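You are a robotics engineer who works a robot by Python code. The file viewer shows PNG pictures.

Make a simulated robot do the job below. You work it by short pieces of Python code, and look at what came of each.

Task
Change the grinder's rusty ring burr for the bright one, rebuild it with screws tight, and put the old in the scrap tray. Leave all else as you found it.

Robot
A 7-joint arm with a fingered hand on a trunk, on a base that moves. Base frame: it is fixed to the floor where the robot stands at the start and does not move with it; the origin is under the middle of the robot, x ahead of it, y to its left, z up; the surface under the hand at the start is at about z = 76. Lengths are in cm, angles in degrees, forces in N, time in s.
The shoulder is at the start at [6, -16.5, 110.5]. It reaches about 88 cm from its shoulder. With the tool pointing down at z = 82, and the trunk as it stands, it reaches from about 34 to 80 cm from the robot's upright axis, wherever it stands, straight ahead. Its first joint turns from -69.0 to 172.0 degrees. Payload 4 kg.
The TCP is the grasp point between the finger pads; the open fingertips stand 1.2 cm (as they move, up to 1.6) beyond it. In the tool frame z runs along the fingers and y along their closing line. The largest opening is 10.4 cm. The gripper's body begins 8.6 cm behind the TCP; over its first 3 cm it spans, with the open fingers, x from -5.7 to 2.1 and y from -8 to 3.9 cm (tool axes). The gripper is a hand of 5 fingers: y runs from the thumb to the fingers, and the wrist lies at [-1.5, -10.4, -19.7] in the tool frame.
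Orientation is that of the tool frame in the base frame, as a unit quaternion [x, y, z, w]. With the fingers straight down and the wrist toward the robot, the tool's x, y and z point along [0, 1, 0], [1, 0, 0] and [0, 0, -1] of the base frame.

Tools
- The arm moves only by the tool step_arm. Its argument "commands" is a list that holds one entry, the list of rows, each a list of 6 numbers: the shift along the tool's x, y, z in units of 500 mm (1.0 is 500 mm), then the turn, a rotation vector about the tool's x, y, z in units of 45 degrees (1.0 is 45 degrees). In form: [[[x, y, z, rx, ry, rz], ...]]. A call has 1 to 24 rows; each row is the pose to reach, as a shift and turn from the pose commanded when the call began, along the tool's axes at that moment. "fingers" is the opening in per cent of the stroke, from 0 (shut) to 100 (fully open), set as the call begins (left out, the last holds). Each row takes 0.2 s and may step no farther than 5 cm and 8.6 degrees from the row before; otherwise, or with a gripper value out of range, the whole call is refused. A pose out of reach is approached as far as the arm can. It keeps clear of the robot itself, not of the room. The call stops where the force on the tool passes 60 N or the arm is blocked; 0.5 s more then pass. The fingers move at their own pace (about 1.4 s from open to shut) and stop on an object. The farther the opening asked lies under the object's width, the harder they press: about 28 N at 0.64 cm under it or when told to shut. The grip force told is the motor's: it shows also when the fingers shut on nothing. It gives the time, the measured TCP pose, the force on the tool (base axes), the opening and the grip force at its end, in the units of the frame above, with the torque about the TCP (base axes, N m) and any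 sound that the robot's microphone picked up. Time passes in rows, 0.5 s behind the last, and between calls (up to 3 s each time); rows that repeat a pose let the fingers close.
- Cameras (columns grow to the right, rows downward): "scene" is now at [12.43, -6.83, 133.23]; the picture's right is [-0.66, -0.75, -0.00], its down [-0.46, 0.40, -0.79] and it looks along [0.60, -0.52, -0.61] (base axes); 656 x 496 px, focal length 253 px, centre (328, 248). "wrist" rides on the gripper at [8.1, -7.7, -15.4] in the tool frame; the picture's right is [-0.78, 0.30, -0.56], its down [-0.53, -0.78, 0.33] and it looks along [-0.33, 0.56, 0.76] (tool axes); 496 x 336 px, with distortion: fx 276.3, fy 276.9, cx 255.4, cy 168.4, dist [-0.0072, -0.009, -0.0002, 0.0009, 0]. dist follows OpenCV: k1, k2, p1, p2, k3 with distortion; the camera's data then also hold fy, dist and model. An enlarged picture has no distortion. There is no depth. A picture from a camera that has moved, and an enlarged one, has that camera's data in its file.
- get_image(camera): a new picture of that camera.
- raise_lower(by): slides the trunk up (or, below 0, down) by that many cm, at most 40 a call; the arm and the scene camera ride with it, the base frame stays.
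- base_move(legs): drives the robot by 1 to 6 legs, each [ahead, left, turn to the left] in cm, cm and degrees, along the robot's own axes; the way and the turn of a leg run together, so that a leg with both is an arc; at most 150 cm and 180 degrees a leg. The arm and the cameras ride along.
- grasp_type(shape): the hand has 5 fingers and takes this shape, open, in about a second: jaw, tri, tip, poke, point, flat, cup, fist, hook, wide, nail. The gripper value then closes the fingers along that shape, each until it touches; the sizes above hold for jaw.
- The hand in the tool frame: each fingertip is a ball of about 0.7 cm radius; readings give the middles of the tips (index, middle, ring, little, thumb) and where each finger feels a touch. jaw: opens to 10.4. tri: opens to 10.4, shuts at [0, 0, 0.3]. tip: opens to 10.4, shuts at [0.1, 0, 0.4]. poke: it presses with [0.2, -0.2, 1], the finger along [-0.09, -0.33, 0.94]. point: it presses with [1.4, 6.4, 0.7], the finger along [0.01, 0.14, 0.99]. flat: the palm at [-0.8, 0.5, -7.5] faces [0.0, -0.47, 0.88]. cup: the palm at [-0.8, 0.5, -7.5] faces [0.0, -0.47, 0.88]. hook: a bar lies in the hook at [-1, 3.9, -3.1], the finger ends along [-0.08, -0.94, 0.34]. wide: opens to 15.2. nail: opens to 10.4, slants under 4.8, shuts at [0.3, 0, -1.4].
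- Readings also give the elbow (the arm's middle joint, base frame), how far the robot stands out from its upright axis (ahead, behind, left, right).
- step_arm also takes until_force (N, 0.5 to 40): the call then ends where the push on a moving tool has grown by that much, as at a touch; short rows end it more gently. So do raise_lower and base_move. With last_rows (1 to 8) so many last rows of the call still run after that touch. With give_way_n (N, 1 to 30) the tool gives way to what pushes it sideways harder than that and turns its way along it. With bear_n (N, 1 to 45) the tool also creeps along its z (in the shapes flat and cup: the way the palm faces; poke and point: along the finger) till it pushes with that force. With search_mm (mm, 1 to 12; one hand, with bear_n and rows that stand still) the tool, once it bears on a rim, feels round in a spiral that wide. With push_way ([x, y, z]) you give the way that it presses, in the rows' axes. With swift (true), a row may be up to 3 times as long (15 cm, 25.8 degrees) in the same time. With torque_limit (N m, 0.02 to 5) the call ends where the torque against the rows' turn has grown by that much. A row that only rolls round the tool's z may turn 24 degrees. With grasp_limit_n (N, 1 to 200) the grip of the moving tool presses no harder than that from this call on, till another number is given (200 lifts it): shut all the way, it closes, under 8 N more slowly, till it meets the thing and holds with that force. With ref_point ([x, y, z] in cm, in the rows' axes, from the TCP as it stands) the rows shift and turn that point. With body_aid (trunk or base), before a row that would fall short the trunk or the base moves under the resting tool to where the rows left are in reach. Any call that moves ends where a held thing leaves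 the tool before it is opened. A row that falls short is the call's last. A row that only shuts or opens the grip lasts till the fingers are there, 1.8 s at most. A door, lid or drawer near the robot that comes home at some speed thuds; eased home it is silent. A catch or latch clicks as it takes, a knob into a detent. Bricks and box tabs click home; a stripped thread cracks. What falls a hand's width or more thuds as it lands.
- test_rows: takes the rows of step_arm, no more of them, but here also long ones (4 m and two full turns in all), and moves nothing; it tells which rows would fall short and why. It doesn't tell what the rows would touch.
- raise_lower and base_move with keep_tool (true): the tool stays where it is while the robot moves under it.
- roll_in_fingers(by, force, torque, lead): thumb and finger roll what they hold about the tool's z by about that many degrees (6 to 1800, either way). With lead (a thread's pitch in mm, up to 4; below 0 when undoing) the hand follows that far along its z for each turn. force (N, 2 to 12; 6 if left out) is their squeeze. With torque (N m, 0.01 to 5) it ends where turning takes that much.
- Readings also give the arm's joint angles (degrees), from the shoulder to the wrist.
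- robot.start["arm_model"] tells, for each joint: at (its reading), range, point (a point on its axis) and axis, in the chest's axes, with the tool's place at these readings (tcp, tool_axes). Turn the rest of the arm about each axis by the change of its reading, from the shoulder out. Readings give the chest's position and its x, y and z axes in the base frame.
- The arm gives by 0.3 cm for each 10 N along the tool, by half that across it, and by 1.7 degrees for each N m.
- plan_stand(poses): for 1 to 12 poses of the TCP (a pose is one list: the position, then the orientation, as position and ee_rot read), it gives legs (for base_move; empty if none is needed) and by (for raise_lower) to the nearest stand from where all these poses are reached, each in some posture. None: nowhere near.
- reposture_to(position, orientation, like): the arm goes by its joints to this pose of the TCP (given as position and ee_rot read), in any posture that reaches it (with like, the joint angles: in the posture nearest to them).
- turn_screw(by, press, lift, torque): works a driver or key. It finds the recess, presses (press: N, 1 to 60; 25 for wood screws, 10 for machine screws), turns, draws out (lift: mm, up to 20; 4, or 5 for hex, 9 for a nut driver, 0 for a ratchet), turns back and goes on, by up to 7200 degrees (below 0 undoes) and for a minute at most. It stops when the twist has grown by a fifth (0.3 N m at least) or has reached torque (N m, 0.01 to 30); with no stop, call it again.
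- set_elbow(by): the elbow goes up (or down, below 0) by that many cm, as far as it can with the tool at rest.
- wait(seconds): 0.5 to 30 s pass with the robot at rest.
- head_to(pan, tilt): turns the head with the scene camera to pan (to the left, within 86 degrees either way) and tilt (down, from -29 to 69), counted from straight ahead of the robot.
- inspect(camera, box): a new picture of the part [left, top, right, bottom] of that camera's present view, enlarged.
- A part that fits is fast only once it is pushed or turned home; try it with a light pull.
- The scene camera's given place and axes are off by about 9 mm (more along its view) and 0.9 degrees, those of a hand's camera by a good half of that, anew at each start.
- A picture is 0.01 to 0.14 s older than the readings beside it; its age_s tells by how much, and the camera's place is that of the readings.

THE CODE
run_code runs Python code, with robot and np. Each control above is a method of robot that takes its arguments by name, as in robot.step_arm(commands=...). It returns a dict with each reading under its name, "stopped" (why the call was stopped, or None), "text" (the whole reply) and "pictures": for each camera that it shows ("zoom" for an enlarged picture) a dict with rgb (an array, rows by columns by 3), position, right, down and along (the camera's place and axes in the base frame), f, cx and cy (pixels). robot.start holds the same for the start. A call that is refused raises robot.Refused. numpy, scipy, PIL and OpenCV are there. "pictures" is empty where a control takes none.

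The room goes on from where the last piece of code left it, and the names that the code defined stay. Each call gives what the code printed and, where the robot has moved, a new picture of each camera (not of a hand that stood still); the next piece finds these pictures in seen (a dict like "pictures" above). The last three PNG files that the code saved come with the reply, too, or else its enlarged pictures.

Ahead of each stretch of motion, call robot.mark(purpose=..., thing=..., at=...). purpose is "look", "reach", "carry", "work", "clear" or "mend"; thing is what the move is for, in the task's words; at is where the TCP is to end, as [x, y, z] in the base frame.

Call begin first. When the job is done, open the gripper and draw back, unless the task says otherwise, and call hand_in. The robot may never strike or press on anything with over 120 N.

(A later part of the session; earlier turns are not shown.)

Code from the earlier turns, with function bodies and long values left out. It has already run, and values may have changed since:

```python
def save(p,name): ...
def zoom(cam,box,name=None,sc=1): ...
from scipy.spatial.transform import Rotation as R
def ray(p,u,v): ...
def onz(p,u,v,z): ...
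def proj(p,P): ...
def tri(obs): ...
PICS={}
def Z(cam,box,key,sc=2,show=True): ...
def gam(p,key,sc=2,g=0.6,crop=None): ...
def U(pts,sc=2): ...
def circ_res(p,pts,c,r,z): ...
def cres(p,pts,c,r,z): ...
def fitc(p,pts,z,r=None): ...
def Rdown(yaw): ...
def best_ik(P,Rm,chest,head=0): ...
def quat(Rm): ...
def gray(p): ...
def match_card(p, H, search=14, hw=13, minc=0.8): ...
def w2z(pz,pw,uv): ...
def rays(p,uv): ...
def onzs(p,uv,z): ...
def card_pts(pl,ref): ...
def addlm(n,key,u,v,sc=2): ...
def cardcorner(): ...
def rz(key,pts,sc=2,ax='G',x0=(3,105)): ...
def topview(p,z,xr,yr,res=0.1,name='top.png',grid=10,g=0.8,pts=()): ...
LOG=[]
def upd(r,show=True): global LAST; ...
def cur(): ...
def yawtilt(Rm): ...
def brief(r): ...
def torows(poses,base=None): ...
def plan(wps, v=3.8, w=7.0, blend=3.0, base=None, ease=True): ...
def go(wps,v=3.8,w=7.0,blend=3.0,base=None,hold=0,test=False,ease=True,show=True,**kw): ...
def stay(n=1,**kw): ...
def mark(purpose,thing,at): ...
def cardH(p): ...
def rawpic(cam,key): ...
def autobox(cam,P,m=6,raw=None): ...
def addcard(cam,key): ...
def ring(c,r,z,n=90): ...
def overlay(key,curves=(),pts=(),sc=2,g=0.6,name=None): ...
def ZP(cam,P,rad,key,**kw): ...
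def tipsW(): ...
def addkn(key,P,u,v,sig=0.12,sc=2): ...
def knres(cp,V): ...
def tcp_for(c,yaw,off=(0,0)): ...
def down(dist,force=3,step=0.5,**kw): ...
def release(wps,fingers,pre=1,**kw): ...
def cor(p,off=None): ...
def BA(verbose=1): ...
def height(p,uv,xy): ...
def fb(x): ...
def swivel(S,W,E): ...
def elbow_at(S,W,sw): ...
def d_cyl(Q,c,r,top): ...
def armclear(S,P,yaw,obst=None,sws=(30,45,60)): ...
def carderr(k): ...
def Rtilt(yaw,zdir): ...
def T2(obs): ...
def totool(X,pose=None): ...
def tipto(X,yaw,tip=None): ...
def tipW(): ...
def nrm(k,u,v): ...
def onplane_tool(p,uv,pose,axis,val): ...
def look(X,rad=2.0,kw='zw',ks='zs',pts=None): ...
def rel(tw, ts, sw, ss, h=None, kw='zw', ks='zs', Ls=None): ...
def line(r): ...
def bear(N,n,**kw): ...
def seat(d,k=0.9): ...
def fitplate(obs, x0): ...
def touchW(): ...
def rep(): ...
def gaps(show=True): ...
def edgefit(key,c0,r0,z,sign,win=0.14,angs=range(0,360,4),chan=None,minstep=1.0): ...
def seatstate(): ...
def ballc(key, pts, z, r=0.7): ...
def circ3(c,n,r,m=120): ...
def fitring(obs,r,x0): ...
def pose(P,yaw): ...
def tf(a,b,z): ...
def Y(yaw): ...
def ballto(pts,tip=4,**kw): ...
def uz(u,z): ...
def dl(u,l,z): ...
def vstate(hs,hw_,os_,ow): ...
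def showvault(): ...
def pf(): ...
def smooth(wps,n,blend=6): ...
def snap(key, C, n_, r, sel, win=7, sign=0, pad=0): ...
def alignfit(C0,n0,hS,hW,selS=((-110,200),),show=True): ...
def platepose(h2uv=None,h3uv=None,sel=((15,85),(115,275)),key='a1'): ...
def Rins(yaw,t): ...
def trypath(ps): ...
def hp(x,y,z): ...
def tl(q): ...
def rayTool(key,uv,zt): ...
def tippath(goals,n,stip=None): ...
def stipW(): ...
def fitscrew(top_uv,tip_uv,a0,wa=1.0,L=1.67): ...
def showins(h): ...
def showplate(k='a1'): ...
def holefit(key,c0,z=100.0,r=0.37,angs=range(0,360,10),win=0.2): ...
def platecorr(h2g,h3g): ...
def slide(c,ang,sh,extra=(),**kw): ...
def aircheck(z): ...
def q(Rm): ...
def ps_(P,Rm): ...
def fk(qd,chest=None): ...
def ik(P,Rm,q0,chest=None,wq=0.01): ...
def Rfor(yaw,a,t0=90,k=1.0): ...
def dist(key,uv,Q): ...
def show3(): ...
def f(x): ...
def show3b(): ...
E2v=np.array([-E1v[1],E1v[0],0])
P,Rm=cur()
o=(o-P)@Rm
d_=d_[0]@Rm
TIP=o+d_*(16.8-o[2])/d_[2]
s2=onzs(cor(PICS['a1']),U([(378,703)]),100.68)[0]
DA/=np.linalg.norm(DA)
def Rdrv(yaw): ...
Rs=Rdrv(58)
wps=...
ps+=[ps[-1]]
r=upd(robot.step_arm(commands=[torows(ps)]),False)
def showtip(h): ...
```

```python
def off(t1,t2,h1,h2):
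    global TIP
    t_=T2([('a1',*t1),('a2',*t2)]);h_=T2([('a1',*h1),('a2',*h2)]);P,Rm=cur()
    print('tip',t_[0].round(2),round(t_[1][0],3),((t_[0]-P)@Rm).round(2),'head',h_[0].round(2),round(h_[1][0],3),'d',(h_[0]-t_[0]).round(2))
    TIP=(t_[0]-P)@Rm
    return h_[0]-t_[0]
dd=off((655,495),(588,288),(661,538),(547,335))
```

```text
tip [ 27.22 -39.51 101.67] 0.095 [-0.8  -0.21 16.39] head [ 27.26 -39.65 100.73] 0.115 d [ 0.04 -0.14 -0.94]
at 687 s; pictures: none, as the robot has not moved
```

```python
mark('work','screw 2',cur()[0]+[dd[0],dd[1],-1.1])
seat(np.array([dd[0],dd[1],-0.7]));print(tipW())
showtip(s2)
```

```text
t 687.9 P [27.1, -39.49, 117.2] F [0.0, 0.8, 2.7] mean [-0.15, -0.19, 3.3] T [-0.04, 0.03, 0.01] None None
[ 27.29 -39.74 100.8 ]
at 689 s; pictures: scene, wrist, a2.png, a1.png
```

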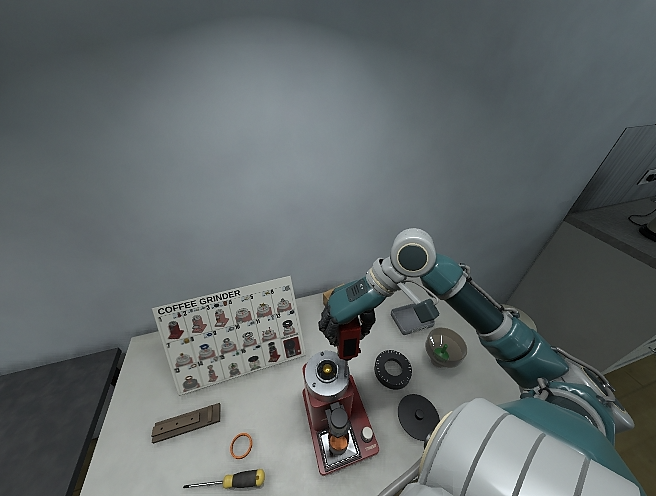

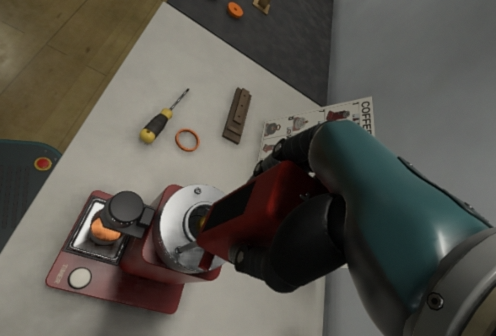

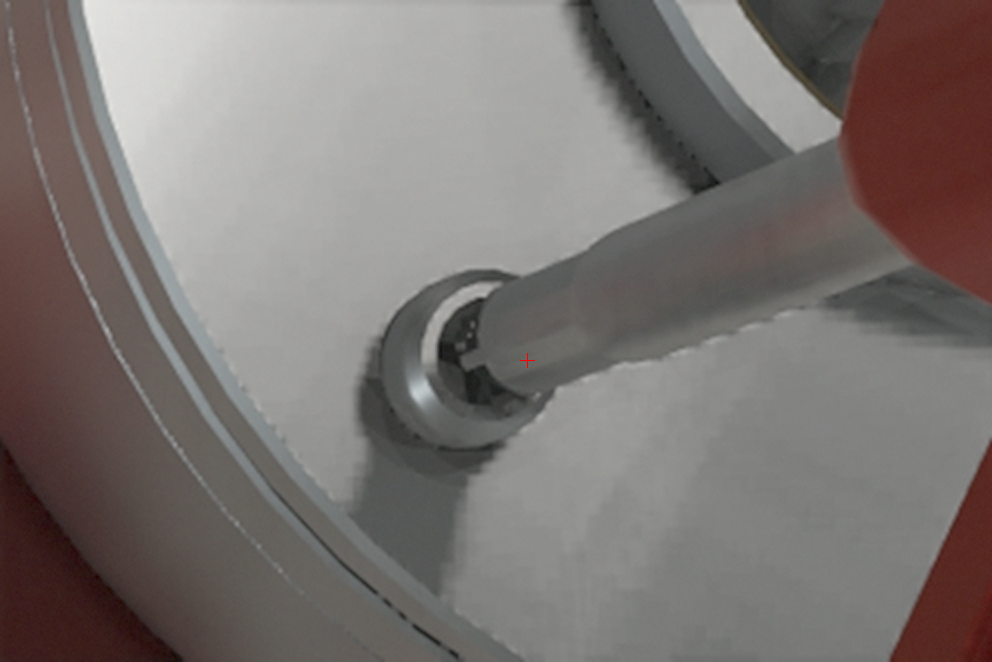

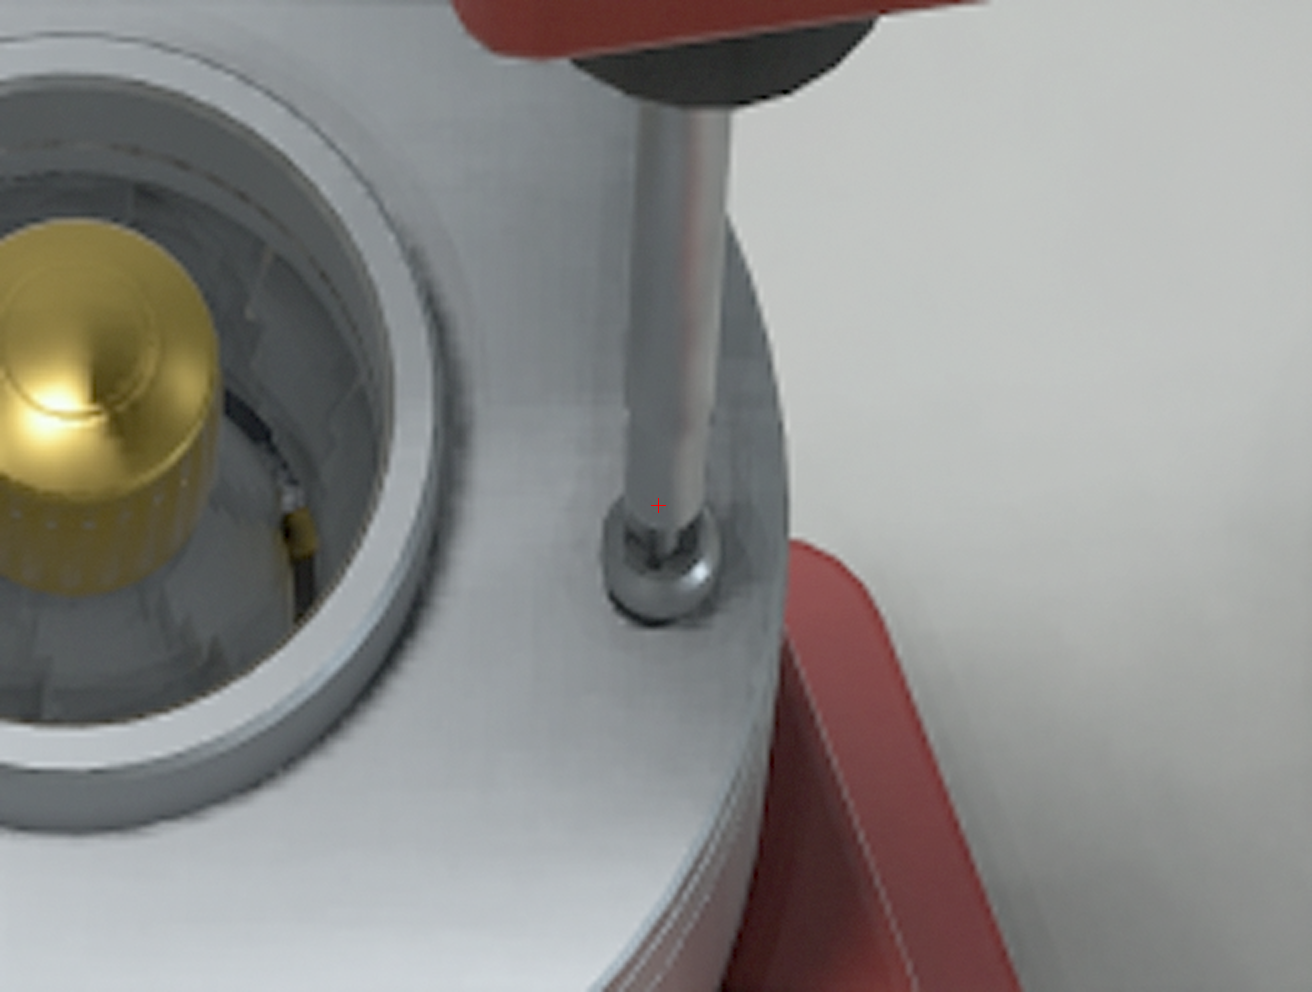

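```python
r=bear(14,16);pf();print(tipW())
showtip(s2)
```

```text
t 693.1 P [26.94, -39.38, 116.73] F [-0.7, -0.8, 8.6] mean [0.14, -0.19, 9.17] T [-0.1, 0.07, 0.26] None None
   [0.63, 2.36, 0.36] [-0.2, -2.7, 0.34] [[0.65, 1.97, 0.44], [-1.11, 2.13, 0.26], [-2.35, 1.54, 0.05], None, [-0.12, -2.19, 0.3]] 3.25 27.4
[ 27.18 -39.68 100.33]
at 694 s; pictures: scene, wrist, a2.png, a1.png
```

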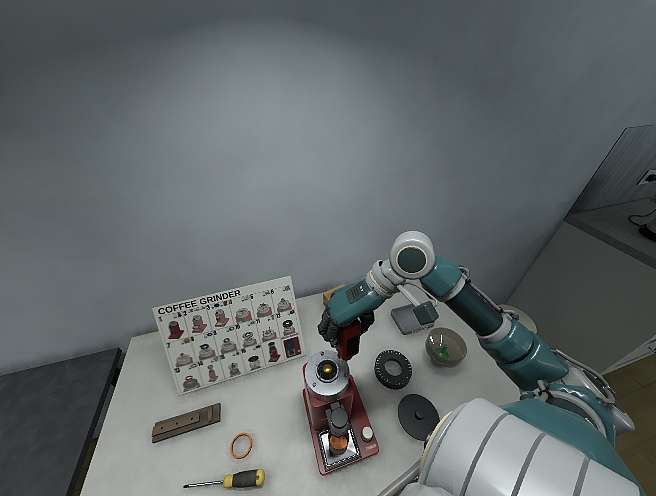

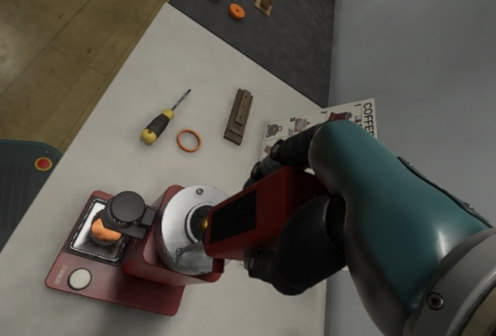

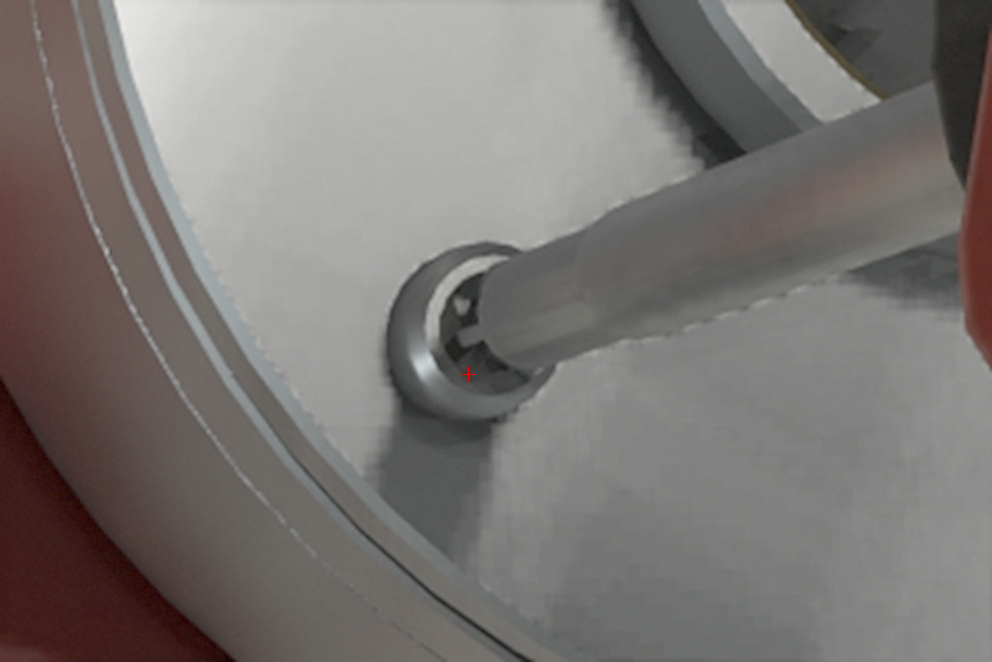

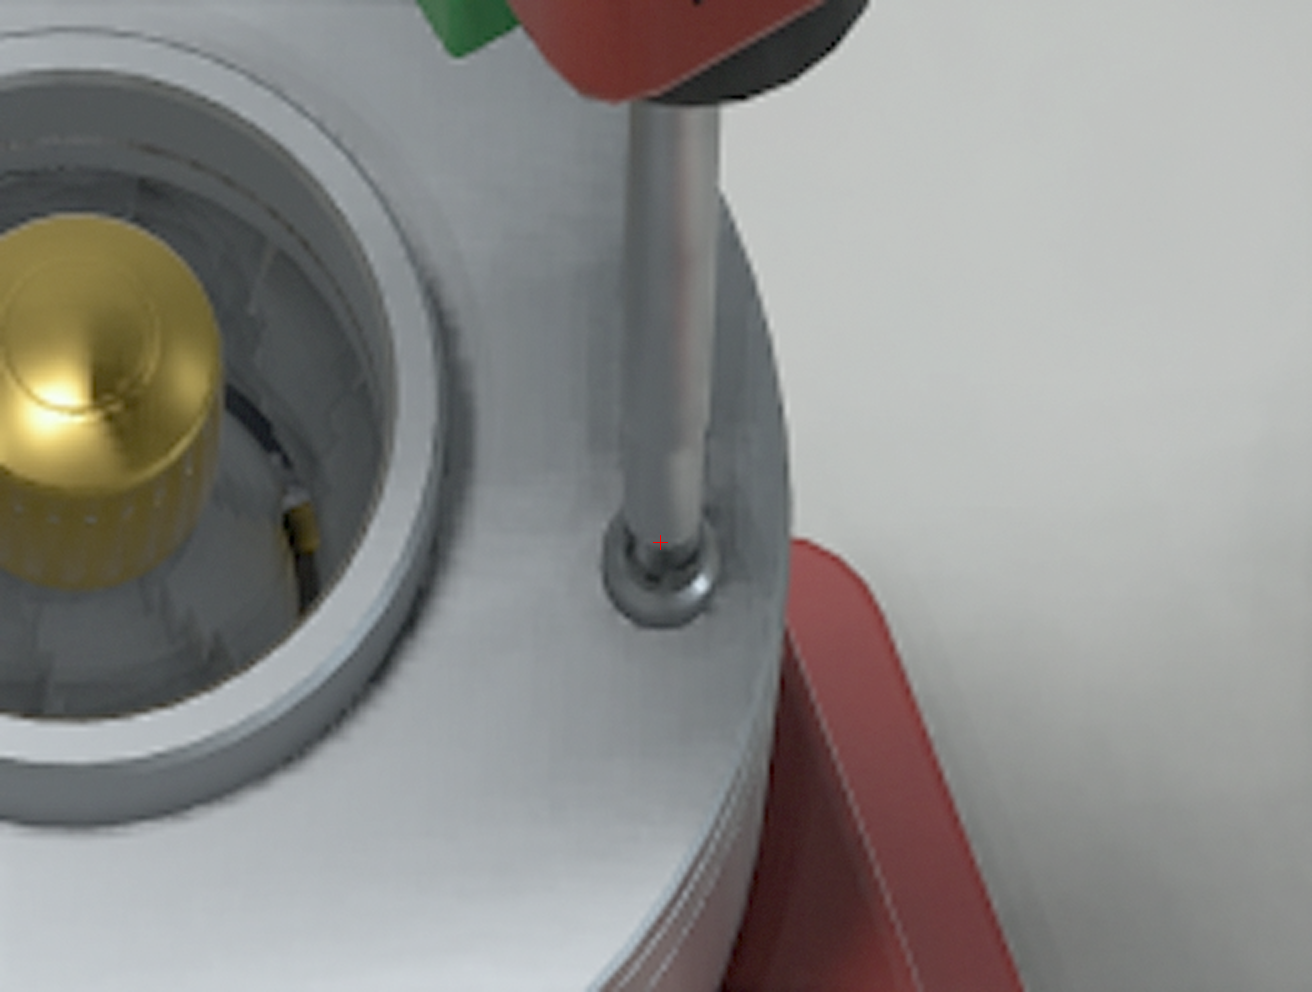

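```python
r=bear(18,6);pf();print(tipW());print(r['text'])
showtip(s2)
```

```text
t 697.6 P [27.05, -39.38, 116.4] F [-1.4, 1.3, 13.1] mean [0.55, 0.46, 13.21] T [0.03, -0.08, 0.51] None None
   [0.73, 2.11, 0.45] [-1.5, -2.37, -0.05] [[0.48, 1.81, 0.38], [-1.09, 2.49, 0.47], [-2.25, 1.58, -0.01], None, [-1.28, -1.97, 0.06]] 3.14 28.3
[ 27.33 -39.69 100.  ]
clock: 697.6
position: [27.05, -39.38, 116.4]
ee_rot: [0.268, 0.963, 0.006, -0.011]
contact_force: [-1.4, 1.3, 13.1]
mean force: [0.55, 0.46, 13.21]
ft_torque: [0.03, -0.08, 0.51]
gripper_width: 3.14
finger_force: 28.3
shape: jaw
fingertips: [[0.73, 2.11, 0.45], [-0.91, 2.86, 0.54], [-2.79, 1.79, -0.04], [-4.27, 2.12, -1.17], [-1.5, -2.37, -0.05]]
touch: [[0.48, 1.81, 0.38], [-1.09, 2.49, 0.47], [-2.25, 1.58, -0.01], -, [-1.28, -1.97, 0.06]]
joint angles: [-22.3, 50.9, 36.9, 131.0, 91.7, -90.6, -36.8]
elbow: [-4.65, -54.75, 121.48]
joints allow a turn about the tool's z of: [40.0, -180.0]
trunk travel left (down, up): [-90.7, 0.3]
robot x, y, heading: [-4.58, -11.04, 0.4]
stands out: [38.5, 24.0, 24.0, 51.3]
chest position: [-4.59, -11.26, 141.13]
chest axes: [[1.0, 0.0038, 0.0003], [-0.0038, 1.0, 0.0027], [-0.0003, -0.0027, 1.0]]
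head pan, tilt: [-41.1, 37.3]
at 698 s; pictures: scene, wrist, a2.png, a1.png
```

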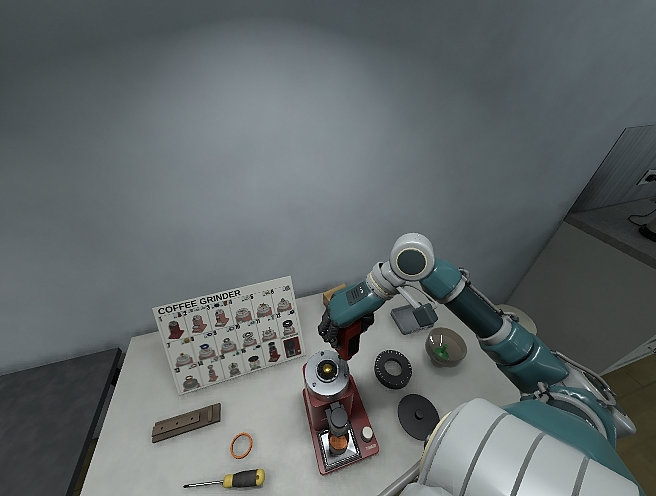

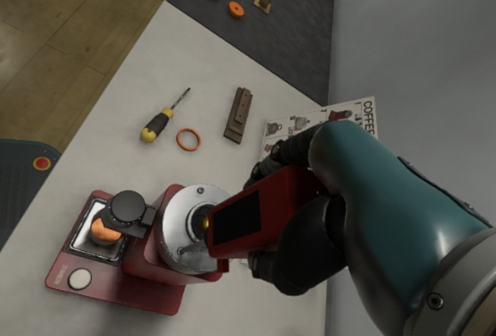

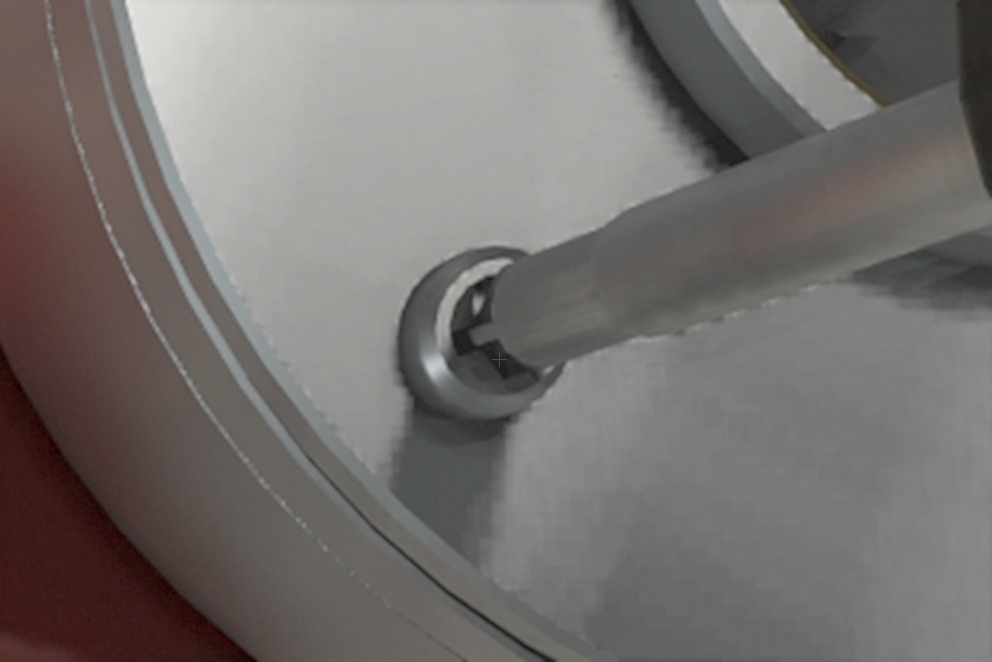

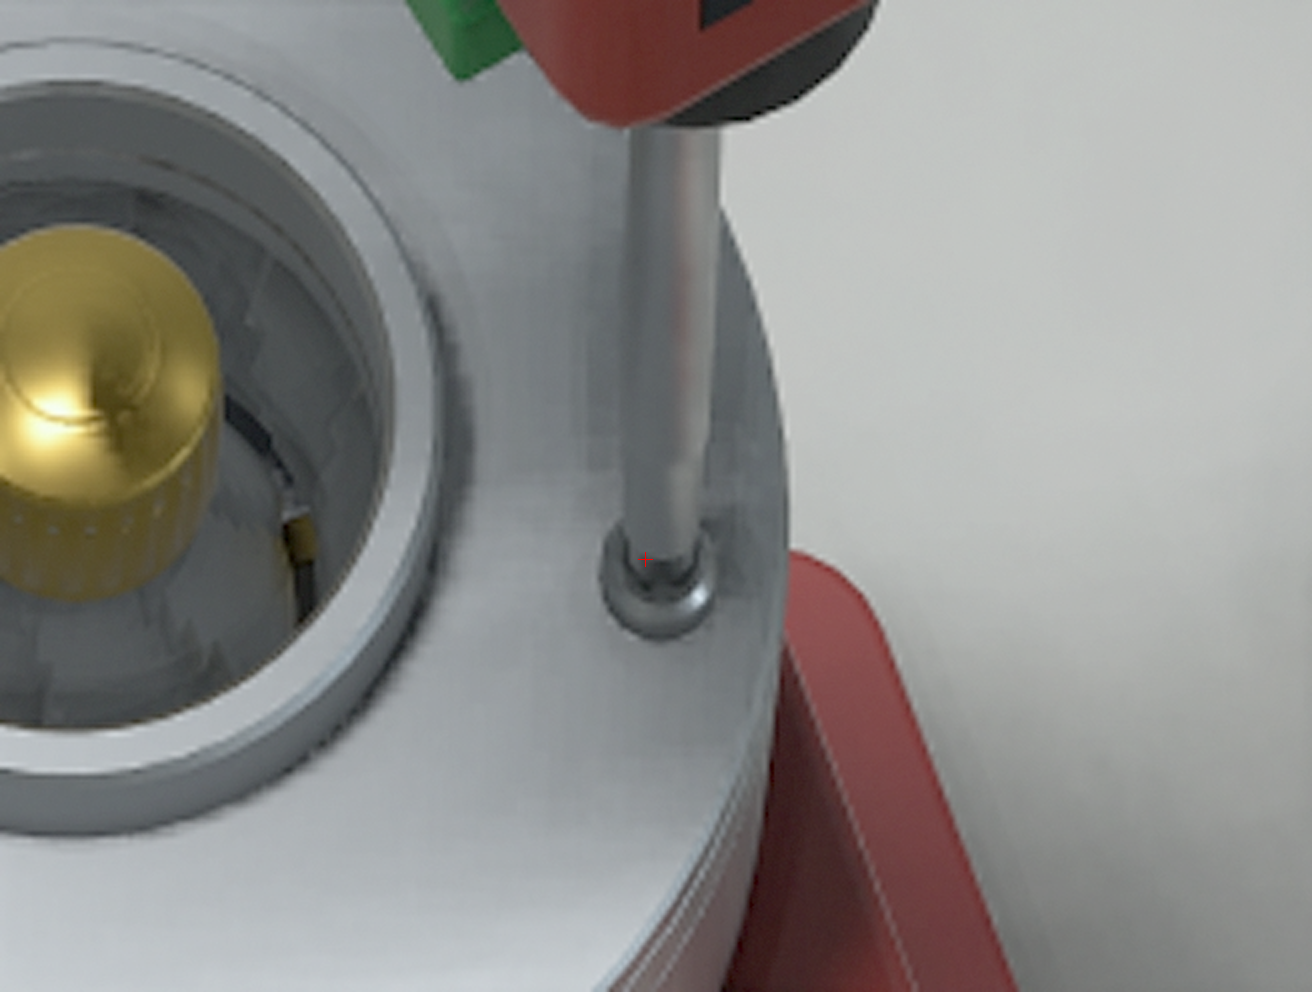

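```python
P,Rm=cur()
s1=np.array([35.08,-38.75])
goal=P+np.r_[s1-s2[:2],2.4]
mark('reach','screw 1',goal-[0,0,1.7])
ps=[(P+[0,0,0.8],Rm)]+plan([(P+[0,0,2.0],Rm),(P+[1.0,0.1,3.2],Rm),(goal+[-1,0,0.7],Rm),(goal,Rm)],v=2.2,w=5,blend=1.0,base=(P+[0,0,0.8],Rm))
r=upd(robot.step_arm(commands=[torows(ps)]),False);line(r);pf();print(r['joint angles'],r['elbow'],tipW())
c_=np.array([*s1,102.0])
ZP('wrist',c_,3,'a2');overlay('a2',pts=[tipW()])
ZP('scene',c_+[0,0,1],4,'a1');overlay('a1',pts=[tipW()])
```

```text
t 700.6 P [34.93, -38.58, 118.2] F [0.6, 0.0, -3.0] mean None T [0.01, 0.01, 0.03] None None
   [0.81, 2.19, 0.38] [-1.5, -2.37, -0.05] [[0.58, 1.81, 0.38], [-1.01, 2.5, 0.51], [-2.31, 1.57, 0.01], None, [-1.3, -1.92, 0.16]] 3.08 28.2
[-2.5, 64.2, 14.0, 120.4, 93.8, -81.4, -31.7] [2.78, -58.26, 126.82] [ 35.03 -38.78 101.79]
at 701 s; pictures: scene, wrist, a2.png, a1.png
```

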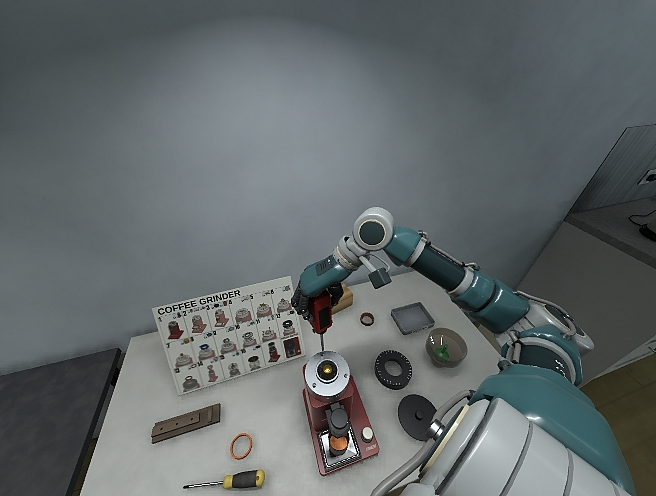

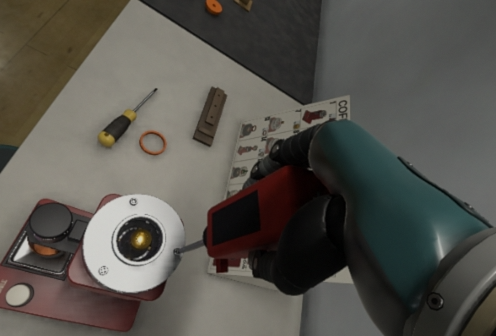

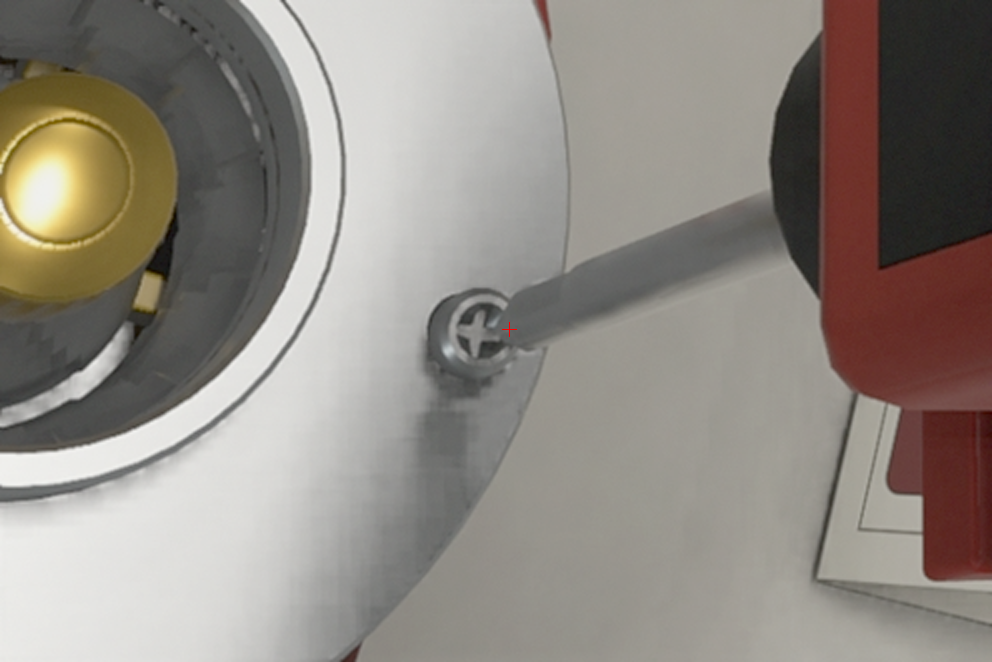

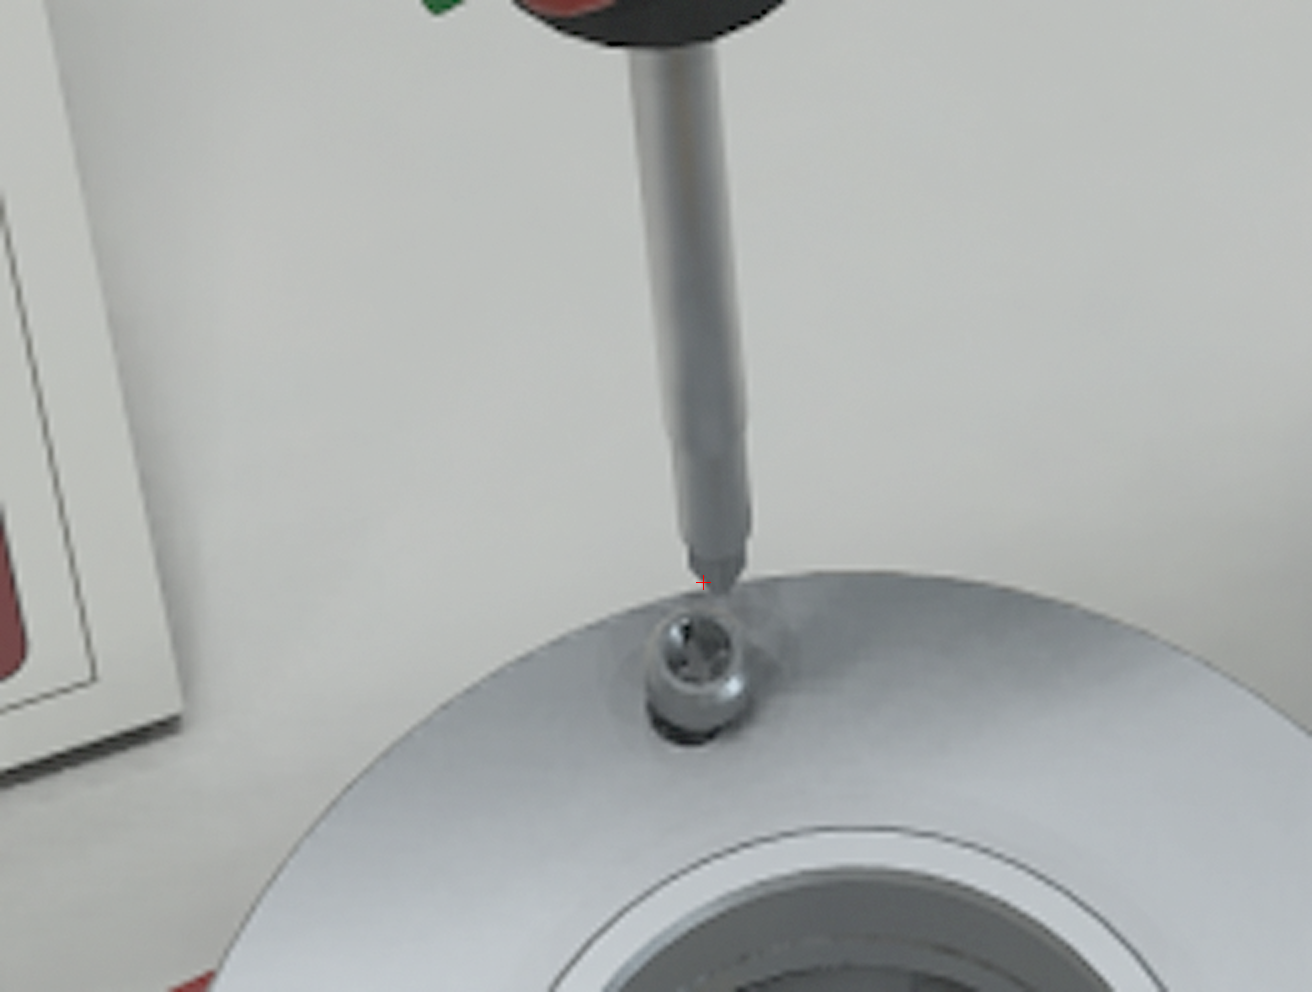

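```python
showtip(s1)
```

```text
at 701 s; pictures: a2.png, a1.png
```

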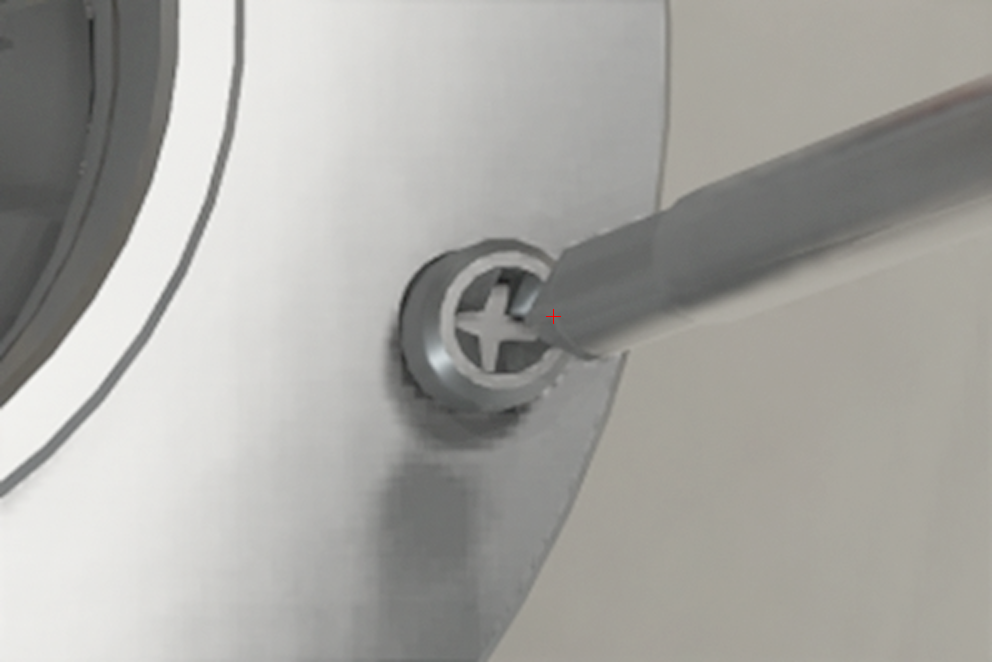

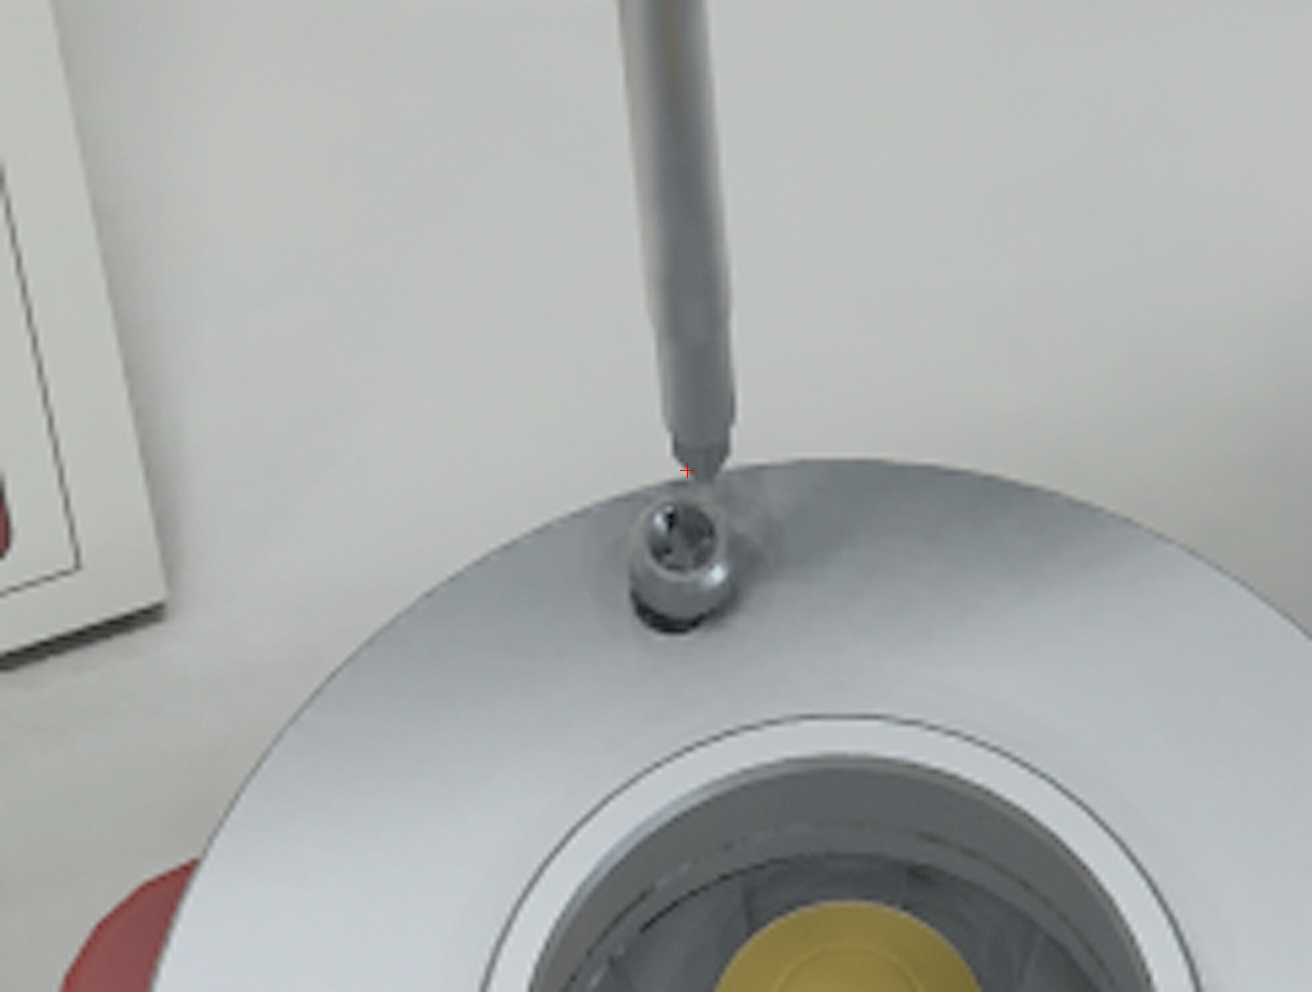

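```python
dd=off((705,478),(540,322),(681,536),(508,320))
assert np.abs(dd[:2]).max()<0.35
mark('work','screw 1',cur()[0]+[dd[0],dd[1],-1.2])
seat(np.array([dd[0],dd[1],-0.8]),k=0.8);print(tipW())
showtip(s1)
```

```text
tip [ 34.89 -38.81 101.88] 0.04 [-0.69 -0.32 16.31] head [ 35.06 -38.7  100.85] 0.029 d [ 0.17  0.12 -1.02]
  t 702.0 P [35.34, -38.37, 116.73] F [1.1, 0.2, 3.3] mean [0.58, 0.03, 2.25] T [0.04, -0.05, 0.02] None None
[ 35.39 -38.63 100.41]
at 703 s; pictures: scene, wrist, a2.png, a1.png
```

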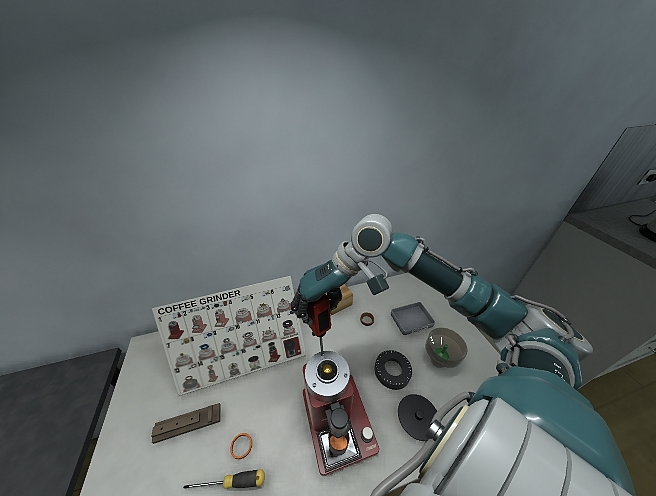

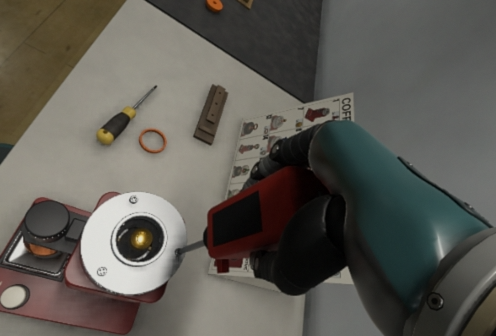

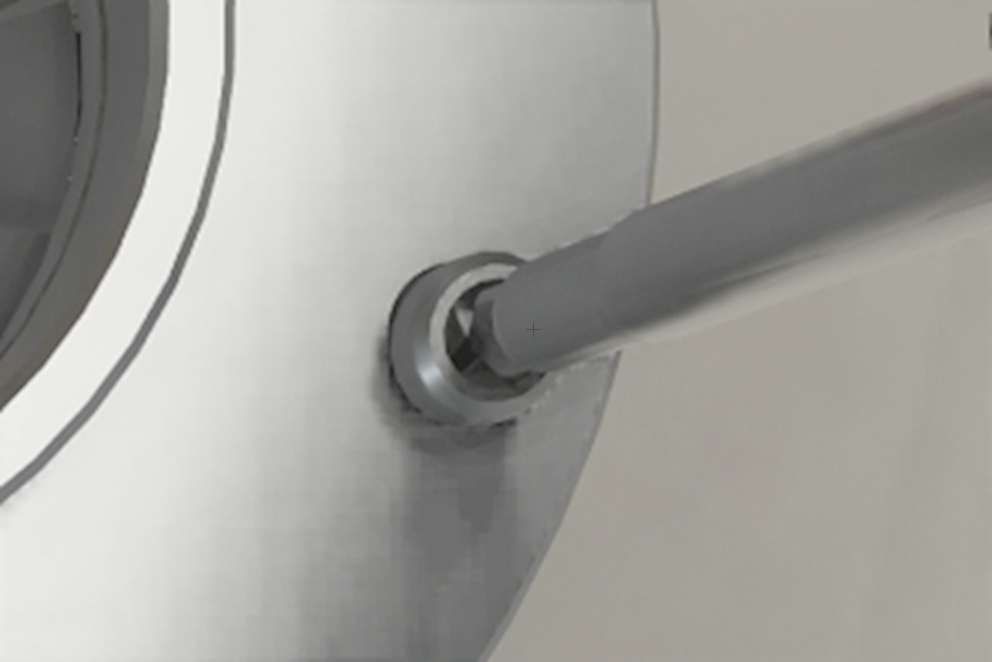

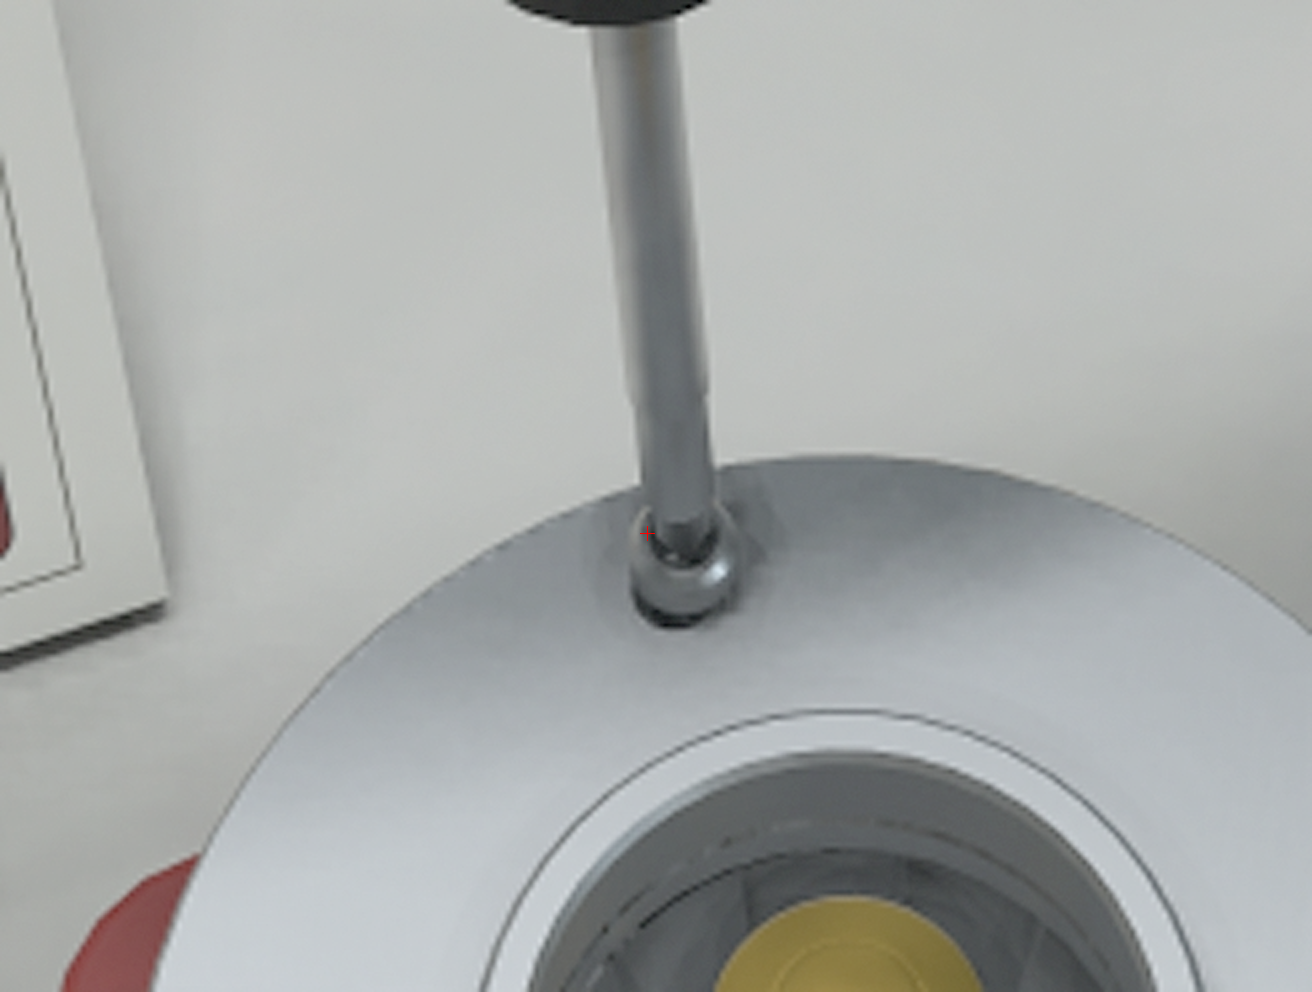

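```python
def tighten(h):
    r=bear(16,13);pf()
    for k in range(3):
        if r['ft_torque'][2]>=0.42 or abs(r['fingertips'][4][0])>2.2: break
        r=bear(17+k,3);pf()
    c_=np.array([h[0],h[1],100.6])
    ZP('wrist',c_,1.5,'b2')
    P,Rm=cur()
    r=upd(robot.step_arm(commands=[torows([(P+[0,0,0.7],Rm),(P+[0,0,1.5],Rm),(P+[0,0,2.0],Rm)])]),False);line(r);pf()
    overlay('b2');showtip(h)
tighten(s1)
```

```text
t 708.3 P [35.34, -38.45, 116.21] F [0.7, -1.2, 14.3] mean [0.82, 0.14, 10.7] T [-0.15, -0.04, 0.03] None None
   [0.71, 2.05, 0.33] [-1.52, -2.33, 0.01] [[0.48, 1.78, 0.37], [-1.15, 2.51, 0.42], [-2.3, 1.49, -0.08], None, [-1.29, -1.96, -0.08]] 3.16 28.0
  t 709.5 P [35.02, -38.45, 116.26] F [0.9, -1.2, 12.1] mean [0.54, 0.26, 13.49] T [-0.05, -0.04, -0.03] None None
   [0.7, 2.18, 0.38] [-1.26, -2.4, 0.02] [[0.52, 1.84, 0.36], [-1.26, 2.55, 0.48], [-2.29, 1.45, 0.01], None, [-1.24, -1.97, 0.14]] 3.16 27.8
  t 710.8 P [35.26, -38.39, 116.09] F [0.8, -0.5, 14.4] mean [0.12, -0.11, 13.07] T [-0.14, -0.07, 0.02] None None
   [0.72, 2.13, 0.32] [-1.48, -2.42, 0.04] [[0.66, 1.78, 0.25], [-1.11, 2.61, 0.44], [-2.32, 1.32, -0.06], None, [-1.27, -2.04, 0.02]] 3.22 28.2
  t 711.8 P [35.1, -38.3, 115.91] F [0.3, -0.1, 13.5] mean [0.72, -0.35, 14.16] T [-0.07, -0.09, 0.3] None None
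   [0.67, 2.13, 0.26] [-1.42, -2.33, -0.01] [[0.52, 1.87, 0.22], [-1.23, 2.64, 0.45], [-2.29, 1.54, 0.02], None, [-1.31, -1.89, 0.02]] 3.27 28.0
  t 713.3 P [35.14, -38.31, 117.35] F [-0.1, -0.2, -3.6] mean None T [0.01, 0.04, -0.03] None None
   [0.53, 2.32, 0.41] [-1.24, -2.43, 0.08] [[0.43, 1.9, 0.41], [-1.2, 2.52, 0.48], [-2.19, 1.45, 0.0], None, [-1.03, -2.01, 0.04]] 3.1 28.3
at 713 s; pictures: scene, wrist, b2.png, a2.png, a1.png
```

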